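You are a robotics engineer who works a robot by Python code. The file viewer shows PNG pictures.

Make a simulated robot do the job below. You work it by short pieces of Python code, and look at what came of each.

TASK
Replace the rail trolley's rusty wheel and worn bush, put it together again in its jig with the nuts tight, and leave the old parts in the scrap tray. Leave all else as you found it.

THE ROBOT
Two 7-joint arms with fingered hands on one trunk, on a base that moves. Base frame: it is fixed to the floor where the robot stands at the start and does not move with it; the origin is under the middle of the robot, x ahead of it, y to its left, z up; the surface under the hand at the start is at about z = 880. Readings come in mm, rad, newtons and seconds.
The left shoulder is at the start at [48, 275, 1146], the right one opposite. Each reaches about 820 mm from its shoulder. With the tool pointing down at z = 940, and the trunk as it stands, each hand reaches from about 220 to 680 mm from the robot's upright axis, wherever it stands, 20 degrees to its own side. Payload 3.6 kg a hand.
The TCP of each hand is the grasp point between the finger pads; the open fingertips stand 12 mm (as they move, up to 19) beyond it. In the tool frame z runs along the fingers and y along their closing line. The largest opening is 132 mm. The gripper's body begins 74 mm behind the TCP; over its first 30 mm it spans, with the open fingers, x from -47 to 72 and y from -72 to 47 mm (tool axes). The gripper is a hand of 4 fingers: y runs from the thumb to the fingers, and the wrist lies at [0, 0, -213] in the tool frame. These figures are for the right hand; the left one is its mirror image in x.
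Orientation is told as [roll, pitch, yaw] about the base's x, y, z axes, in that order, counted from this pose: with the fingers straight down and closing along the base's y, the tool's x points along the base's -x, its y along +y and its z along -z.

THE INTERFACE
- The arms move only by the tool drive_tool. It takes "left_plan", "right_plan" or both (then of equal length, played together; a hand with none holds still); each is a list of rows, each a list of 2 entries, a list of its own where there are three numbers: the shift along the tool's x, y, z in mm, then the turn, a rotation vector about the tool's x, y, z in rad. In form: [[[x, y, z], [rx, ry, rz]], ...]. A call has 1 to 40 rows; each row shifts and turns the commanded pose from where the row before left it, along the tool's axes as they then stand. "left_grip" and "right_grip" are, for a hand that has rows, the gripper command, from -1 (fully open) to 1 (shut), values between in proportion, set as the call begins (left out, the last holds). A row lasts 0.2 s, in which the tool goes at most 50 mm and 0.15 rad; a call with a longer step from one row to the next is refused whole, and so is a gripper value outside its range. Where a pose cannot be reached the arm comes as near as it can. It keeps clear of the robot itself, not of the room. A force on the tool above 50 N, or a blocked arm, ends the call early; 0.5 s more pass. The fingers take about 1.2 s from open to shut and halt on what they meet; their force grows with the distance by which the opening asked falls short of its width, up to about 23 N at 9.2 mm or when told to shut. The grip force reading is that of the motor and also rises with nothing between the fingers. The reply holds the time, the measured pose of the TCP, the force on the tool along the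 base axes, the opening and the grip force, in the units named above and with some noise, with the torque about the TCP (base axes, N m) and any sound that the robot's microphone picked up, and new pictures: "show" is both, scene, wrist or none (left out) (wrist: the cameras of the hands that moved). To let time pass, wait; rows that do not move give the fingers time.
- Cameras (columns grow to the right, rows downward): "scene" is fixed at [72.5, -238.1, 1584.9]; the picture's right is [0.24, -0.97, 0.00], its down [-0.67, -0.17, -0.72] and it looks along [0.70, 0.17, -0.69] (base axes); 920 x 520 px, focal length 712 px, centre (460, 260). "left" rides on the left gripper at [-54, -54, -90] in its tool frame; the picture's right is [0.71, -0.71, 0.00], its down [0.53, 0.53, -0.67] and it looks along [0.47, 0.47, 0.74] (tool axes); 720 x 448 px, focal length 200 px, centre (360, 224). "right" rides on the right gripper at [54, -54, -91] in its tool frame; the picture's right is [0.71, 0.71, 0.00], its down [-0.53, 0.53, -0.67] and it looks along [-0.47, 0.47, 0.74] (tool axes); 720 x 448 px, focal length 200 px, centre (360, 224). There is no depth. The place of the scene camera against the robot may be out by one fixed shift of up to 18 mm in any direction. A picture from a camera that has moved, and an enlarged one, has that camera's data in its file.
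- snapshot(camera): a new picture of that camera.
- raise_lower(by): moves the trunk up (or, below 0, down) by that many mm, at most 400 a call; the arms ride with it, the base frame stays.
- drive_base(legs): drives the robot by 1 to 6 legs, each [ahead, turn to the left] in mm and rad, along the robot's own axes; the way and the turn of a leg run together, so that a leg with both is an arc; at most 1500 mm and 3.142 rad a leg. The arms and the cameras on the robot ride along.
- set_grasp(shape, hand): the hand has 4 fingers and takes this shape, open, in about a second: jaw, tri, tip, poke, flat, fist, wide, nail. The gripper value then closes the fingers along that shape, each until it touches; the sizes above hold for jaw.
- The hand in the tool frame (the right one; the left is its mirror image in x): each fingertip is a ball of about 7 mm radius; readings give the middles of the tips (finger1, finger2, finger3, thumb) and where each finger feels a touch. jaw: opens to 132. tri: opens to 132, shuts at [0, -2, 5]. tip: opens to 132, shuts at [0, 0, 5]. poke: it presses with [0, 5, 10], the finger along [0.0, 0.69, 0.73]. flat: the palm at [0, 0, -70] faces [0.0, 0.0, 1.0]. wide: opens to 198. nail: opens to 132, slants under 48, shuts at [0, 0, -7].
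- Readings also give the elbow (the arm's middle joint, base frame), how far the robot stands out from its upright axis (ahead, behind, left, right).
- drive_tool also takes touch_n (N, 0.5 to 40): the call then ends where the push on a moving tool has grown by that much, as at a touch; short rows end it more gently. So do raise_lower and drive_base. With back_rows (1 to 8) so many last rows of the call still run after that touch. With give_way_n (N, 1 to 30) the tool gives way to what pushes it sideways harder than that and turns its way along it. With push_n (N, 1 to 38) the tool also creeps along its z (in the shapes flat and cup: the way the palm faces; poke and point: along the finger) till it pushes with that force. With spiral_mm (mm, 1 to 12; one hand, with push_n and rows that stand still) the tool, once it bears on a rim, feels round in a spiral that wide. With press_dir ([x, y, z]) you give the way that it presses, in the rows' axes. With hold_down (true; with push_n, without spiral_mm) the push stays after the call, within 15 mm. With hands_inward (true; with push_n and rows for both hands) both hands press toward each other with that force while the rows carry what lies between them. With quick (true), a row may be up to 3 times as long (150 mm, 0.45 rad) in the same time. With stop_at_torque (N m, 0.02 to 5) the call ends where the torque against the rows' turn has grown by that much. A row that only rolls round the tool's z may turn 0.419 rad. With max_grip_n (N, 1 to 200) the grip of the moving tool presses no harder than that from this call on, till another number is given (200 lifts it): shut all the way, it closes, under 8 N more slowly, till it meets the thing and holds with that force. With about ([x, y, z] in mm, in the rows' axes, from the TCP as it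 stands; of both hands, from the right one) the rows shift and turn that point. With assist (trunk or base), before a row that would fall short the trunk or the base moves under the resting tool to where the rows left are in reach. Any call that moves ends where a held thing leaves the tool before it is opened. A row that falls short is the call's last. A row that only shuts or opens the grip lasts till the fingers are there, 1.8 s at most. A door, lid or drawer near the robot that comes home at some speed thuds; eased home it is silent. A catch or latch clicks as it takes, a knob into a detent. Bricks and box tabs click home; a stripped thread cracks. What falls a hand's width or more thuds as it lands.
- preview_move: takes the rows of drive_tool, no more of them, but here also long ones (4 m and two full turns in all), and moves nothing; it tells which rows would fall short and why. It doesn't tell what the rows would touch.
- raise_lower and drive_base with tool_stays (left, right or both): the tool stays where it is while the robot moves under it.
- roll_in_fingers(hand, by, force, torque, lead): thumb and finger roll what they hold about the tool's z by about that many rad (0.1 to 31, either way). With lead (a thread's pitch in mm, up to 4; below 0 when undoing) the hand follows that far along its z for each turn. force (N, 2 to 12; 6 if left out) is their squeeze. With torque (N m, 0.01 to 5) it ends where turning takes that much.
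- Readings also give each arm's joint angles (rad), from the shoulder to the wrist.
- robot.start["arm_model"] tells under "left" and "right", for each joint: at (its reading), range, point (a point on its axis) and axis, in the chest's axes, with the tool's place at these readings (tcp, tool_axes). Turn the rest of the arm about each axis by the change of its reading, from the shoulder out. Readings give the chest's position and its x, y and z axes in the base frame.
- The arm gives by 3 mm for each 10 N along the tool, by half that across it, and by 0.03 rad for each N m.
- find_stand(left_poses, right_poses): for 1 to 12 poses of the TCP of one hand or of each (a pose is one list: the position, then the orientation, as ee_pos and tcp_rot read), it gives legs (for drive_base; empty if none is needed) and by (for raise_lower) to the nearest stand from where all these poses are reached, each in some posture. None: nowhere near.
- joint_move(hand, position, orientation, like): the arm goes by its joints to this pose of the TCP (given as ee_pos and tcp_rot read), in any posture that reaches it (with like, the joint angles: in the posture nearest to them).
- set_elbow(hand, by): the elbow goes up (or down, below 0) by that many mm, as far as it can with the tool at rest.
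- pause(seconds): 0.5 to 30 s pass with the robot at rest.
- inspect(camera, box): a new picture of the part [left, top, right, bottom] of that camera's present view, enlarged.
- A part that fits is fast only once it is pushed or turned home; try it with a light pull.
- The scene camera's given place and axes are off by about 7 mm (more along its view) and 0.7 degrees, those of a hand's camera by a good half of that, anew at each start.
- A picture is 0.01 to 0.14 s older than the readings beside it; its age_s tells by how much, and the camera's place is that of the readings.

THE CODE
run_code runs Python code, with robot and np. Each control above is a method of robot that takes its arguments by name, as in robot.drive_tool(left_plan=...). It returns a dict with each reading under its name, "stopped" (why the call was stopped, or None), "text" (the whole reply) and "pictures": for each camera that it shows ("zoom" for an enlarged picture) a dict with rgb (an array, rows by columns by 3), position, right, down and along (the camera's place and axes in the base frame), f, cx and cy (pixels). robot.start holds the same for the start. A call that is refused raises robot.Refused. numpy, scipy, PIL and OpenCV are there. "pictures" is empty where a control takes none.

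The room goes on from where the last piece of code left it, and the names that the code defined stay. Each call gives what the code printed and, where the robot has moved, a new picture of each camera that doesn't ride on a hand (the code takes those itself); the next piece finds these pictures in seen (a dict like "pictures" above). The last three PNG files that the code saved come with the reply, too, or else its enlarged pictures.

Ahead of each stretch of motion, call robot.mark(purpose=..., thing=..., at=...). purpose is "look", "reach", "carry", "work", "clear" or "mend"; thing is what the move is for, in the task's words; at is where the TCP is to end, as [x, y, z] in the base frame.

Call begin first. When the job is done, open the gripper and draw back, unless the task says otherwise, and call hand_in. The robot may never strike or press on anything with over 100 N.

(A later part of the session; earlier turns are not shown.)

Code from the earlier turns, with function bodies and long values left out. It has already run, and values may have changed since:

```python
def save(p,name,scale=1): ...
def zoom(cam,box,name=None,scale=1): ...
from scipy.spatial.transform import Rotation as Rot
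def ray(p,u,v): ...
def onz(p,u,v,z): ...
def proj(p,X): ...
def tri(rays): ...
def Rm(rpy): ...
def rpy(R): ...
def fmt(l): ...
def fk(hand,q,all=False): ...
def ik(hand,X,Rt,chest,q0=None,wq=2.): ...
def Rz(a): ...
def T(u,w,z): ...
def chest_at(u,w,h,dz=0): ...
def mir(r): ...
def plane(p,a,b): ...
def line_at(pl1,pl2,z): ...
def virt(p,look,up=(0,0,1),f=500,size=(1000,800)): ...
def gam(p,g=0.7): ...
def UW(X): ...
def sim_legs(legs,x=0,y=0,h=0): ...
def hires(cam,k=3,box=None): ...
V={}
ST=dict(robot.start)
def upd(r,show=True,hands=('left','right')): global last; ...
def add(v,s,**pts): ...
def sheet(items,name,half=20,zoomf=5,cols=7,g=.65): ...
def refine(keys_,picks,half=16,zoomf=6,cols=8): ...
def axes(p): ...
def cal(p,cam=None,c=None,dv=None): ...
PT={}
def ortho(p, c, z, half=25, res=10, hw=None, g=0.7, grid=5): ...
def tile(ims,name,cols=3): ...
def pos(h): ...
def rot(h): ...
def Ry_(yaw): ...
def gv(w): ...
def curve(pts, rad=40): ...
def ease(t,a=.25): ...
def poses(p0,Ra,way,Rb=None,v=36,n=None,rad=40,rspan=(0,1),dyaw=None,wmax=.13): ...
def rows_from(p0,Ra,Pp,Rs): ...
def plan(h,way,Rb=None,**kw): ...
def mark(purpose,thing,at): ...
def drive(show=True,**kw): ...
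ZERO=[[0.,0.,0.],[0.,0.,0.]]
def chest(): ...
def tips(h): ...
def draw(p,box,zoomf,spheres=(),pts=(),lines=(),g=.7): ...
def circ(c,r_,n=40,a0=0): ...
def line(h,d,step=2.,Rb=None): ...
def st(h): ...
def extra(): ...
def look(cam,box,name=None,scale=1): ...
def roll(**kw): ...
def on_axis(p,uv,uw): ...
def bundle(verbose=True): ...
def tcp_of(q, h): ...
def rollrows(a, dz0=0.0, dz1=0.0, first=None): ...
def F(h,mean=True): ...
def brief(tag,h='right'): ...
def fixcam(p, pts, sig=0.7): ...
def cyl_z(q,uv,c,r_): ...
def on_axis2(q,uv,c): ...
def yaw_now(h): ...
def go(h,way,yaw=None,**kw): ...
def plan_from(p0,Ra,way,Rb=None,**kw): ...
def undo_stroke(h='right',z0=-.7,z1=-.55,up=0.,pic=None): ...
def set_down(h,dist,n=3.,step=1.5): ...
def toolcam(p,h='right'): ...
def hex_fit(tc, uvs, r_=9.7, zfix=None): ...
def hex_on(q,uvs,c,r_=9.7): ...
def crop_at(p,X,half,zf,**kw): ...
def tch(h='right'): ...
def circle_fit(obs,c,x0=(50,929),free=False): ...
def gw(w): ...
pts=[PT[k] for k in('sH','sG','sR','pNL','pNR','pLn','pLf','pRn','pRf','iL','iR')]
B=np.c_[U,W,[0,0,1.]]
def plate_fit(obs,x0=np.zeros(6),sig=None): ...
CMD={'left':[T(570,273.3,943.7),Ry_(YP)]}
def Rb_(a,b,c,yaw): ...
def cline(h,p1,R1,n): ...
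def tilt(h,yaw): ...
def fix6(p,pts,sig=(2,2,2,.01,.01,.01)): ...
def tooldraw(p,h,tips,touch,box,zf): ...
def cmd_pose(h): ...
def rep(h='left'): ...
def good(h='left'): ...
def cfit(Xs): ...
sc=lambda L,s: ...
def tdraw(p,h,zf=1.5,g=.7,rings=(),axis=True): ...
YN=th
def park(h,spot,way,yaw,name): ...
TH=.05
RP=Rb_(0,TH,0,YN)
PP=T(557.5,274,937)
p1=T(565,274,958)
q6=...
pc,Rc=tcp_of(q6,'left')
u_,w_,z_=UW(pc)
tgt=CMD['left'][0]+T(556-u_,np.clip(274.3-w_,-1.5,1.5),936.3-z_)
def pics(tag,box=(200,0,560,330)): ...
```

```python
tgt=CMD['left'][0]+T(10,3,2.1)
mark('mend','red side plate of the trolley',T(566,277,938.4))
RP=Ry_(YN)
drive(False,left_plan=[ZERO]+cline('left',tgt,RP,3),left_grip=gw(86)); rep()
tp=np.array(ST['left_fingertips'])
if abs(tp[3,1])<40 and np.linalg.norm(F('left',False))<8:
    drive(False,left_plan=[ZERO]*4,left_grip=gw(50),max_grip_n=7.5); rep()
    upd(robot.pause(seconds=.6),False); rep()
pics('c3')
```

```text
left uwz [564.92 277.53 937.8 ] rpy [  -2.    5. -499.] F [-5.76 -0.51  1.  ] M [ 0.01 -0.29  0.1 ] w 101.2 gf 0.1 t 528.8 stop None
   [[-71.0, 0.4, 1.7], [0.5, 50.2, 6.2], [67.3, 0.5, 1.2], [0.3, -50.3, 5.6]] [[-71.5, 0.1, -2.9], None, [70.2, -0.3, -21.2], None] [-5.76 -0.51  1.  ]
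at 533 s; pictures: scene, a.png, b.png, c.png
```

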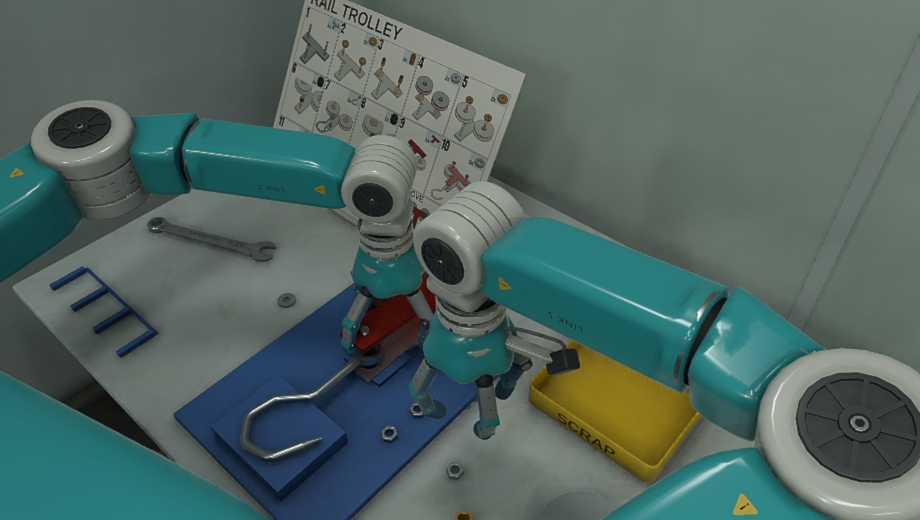

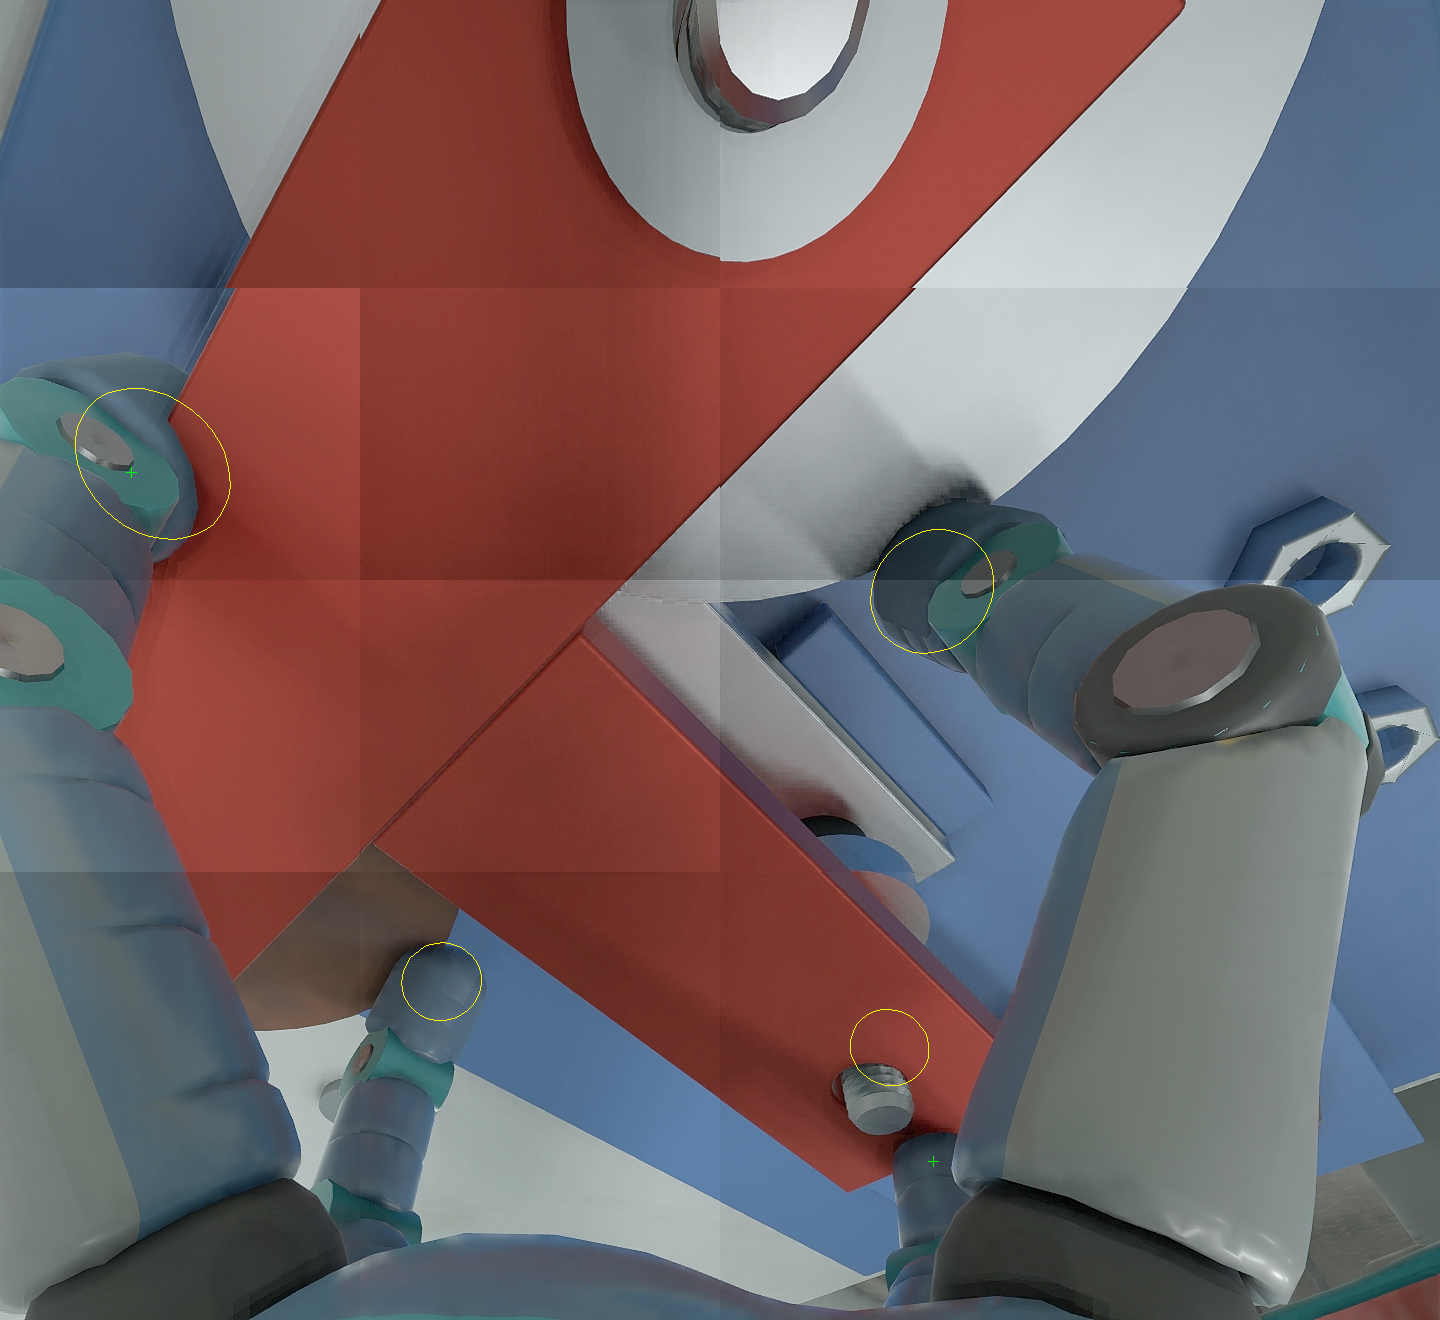

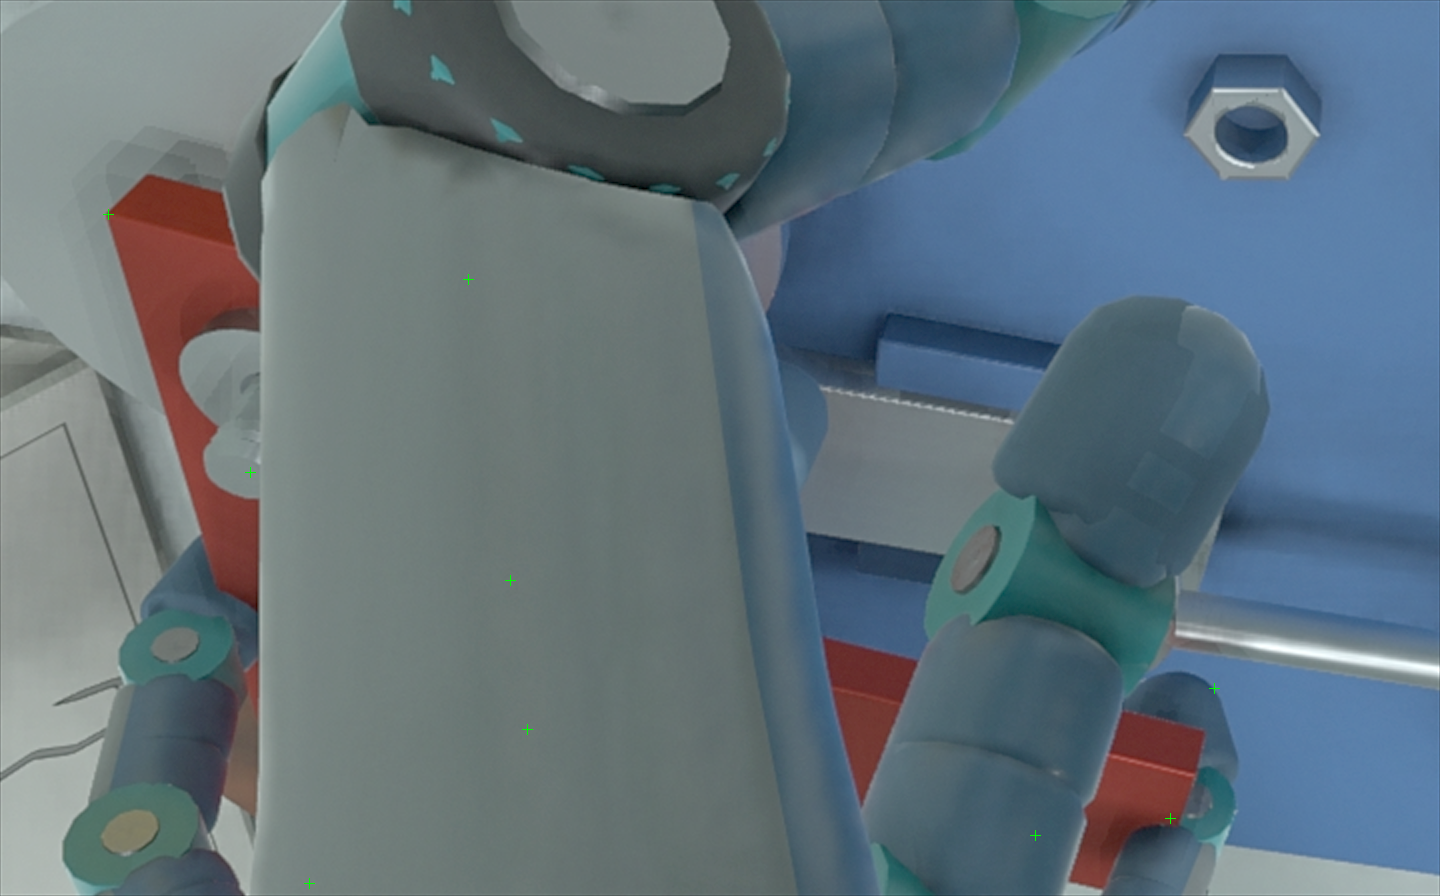

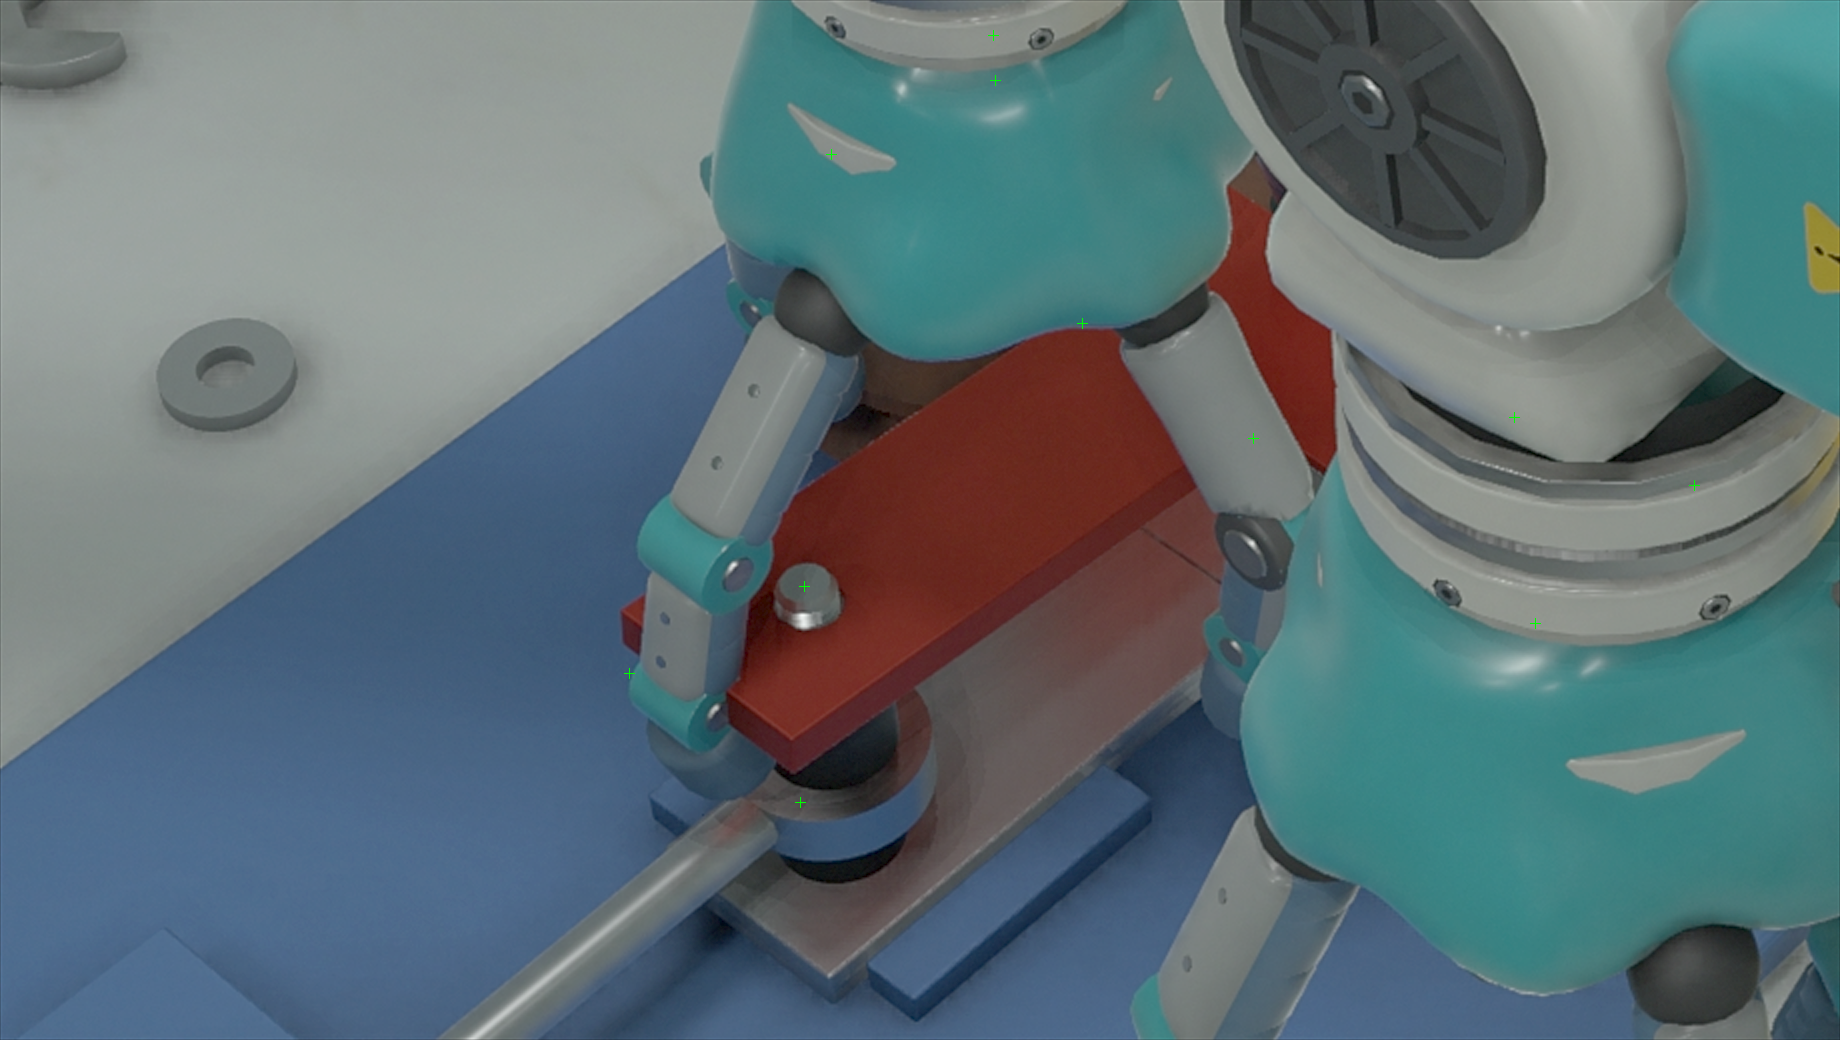

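```python
drive(False,left_plan=[ZERO]*3,left_grip=gw(52),max_grip_n=14); rep()
upd(robot.pause(seconds=.6),False); rep()
pics('c4')
```

```text
left uwz [565.82 276.08 939.2 ] rpy [   0.    2. -501.] F [-2.83 -1.08 -1.7 ] M [-0.01 -0.14  0.05] w 76.5 gf 13.6 t 540.7 stop None
   [[-71.6, -0.7, 2.6], [-0.3, 19.0, 0.9], [68.9, 0.1, 2.3], [-0.1, -36.9, 5.2]] [[-70.4, 0.2, -3.8], [0.3, 17.7, -4.3], [70.4, -0.6, -9.2], None] [-3.73 -1.27 -1.78]
left uwz [565.82 276.08 939.2 ] rpy [   0.    2. -501.] F [-3.99 -1.25 -2.1 ] M [-0.01 -0.15  0.06] w 76.5 gf 14.1 t 541.3 stop None
   [[-71.6, -0.7, 2.6], [-0.3, 19.0, 0.9], [68.9, 0.1, 2.3], [-0.1, -36.9, 5.2]] [[-70.3, 0.6, -4.4], [0.2, 17.8, -3.8], [71.6, -0.5, -9.2], None] [-4.24 -1.52 -1.44]
at 546 s; pictures: scene, a.png, b.png, c.png
```

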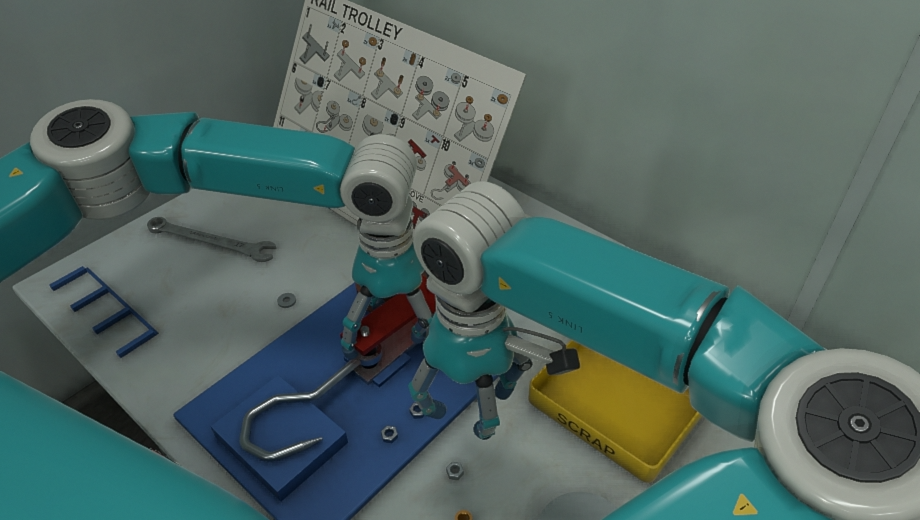

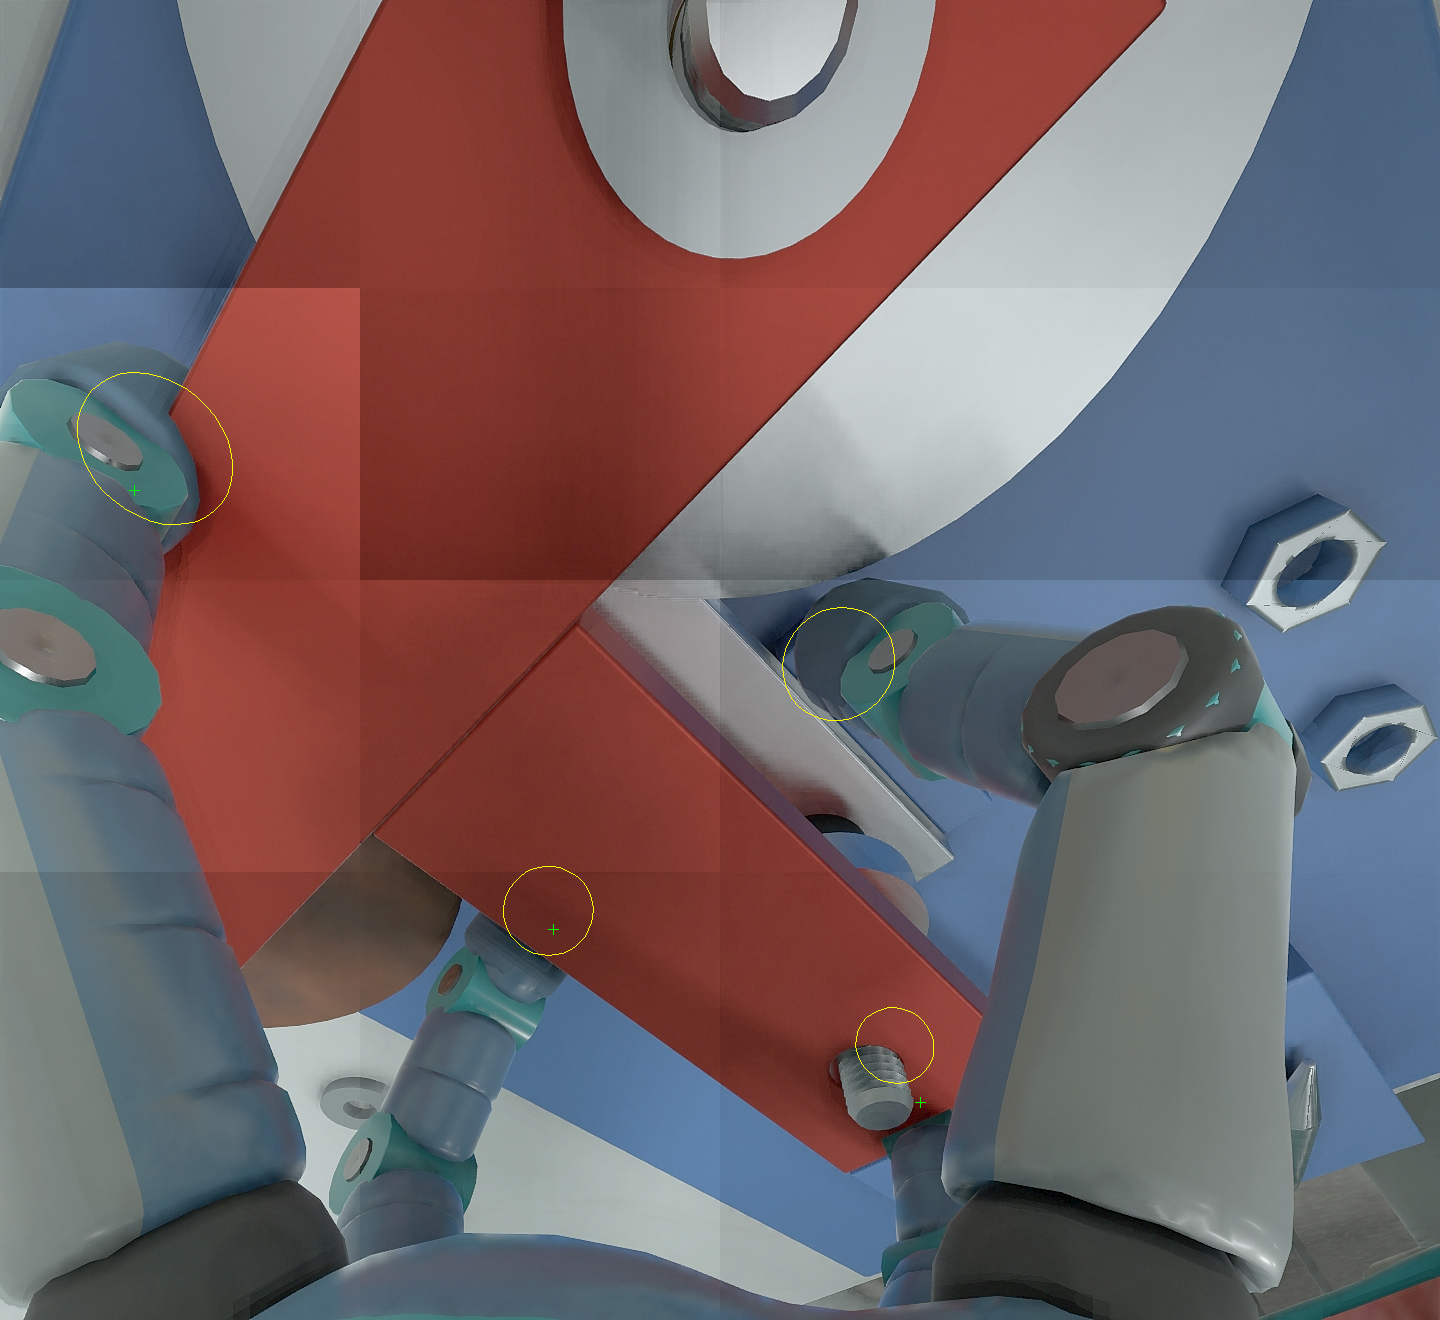

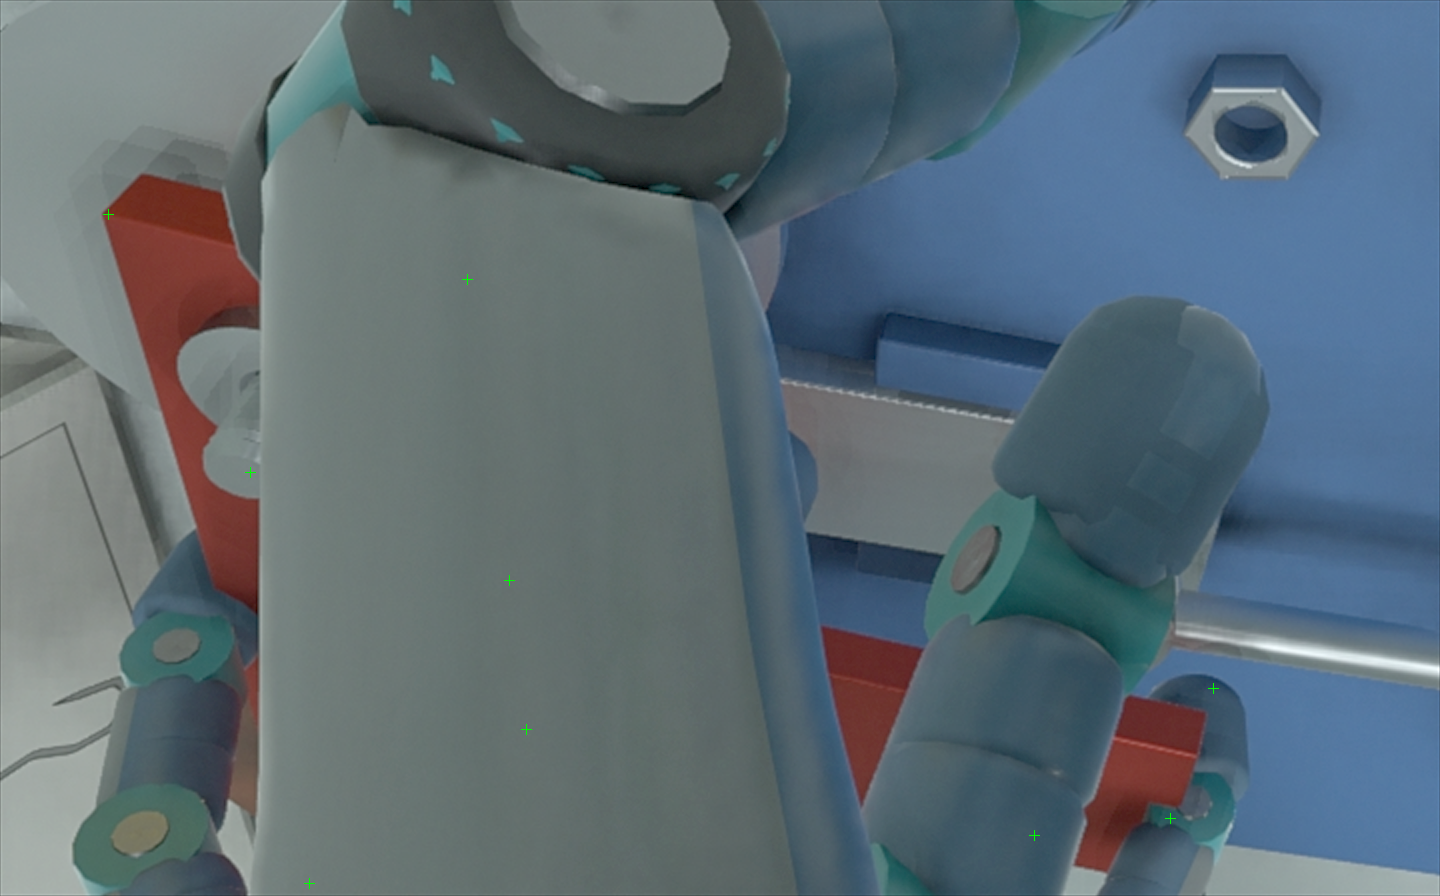

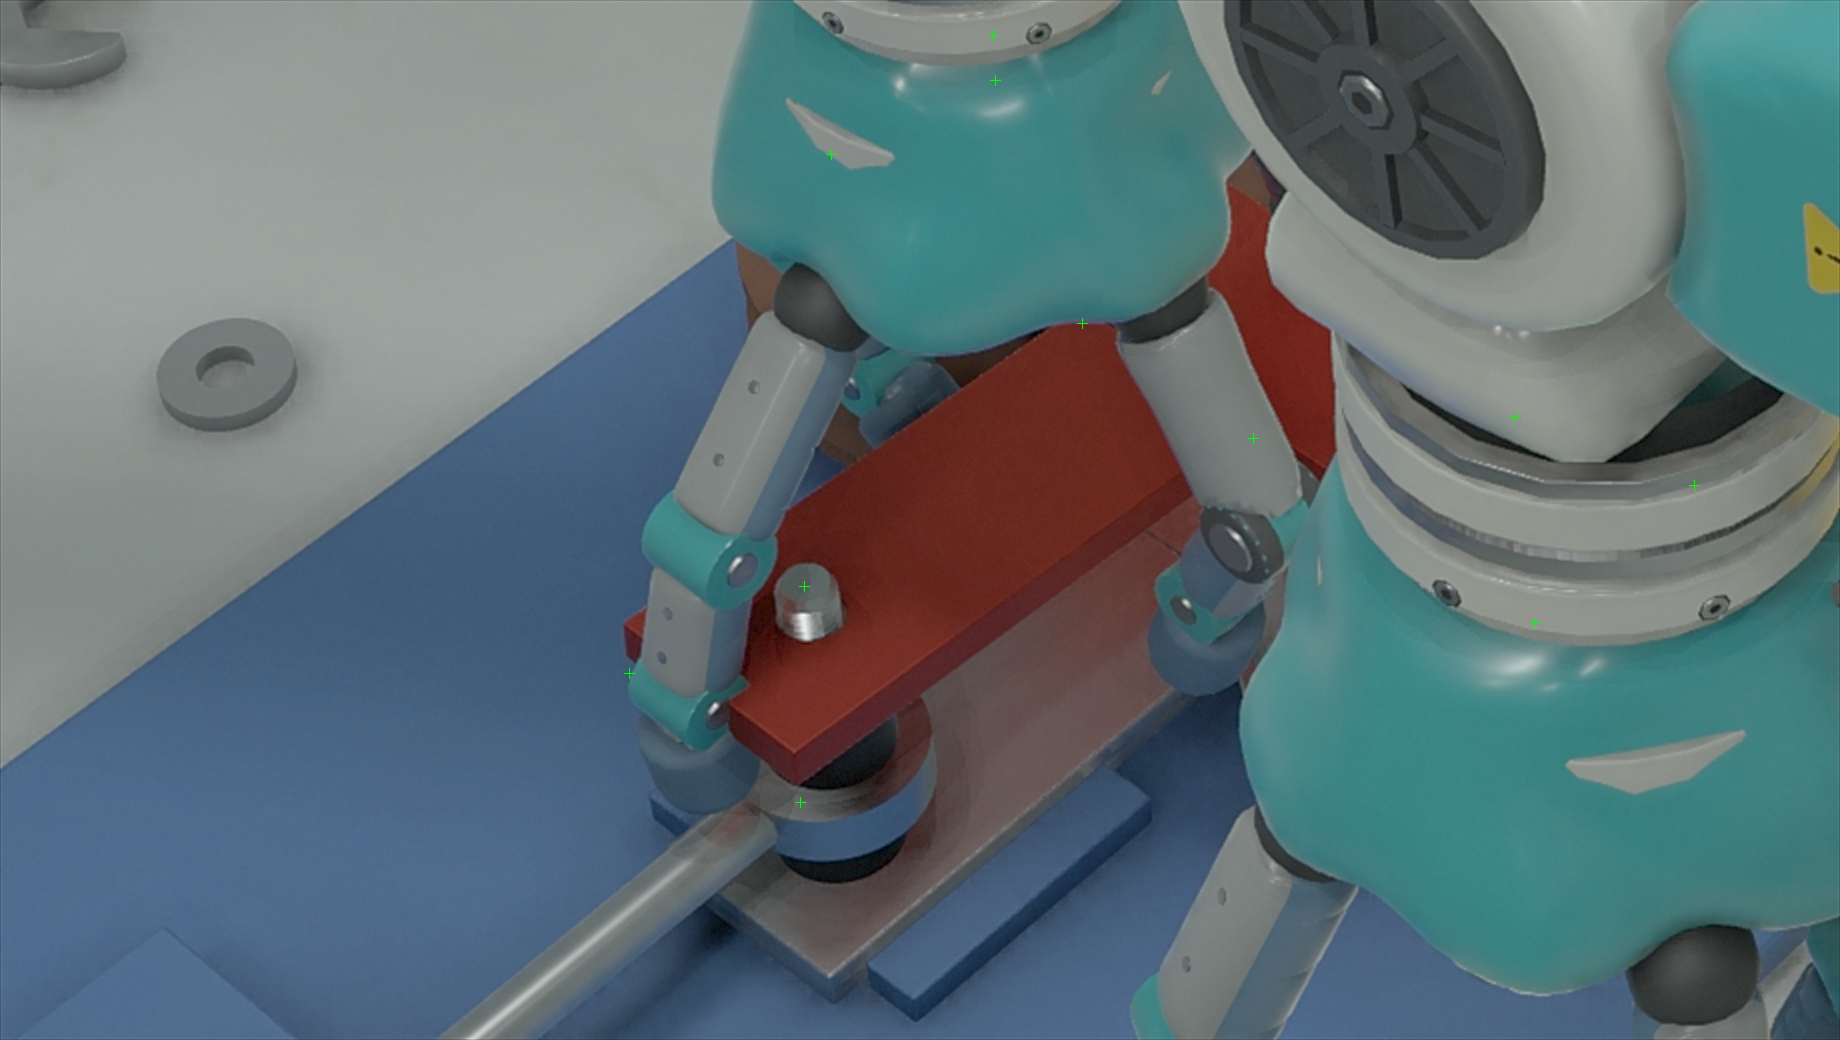

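```python
import inspect as _i
pics('s0')
```

```text
at 552 s; pictures: a.png, b.png, c.png
```

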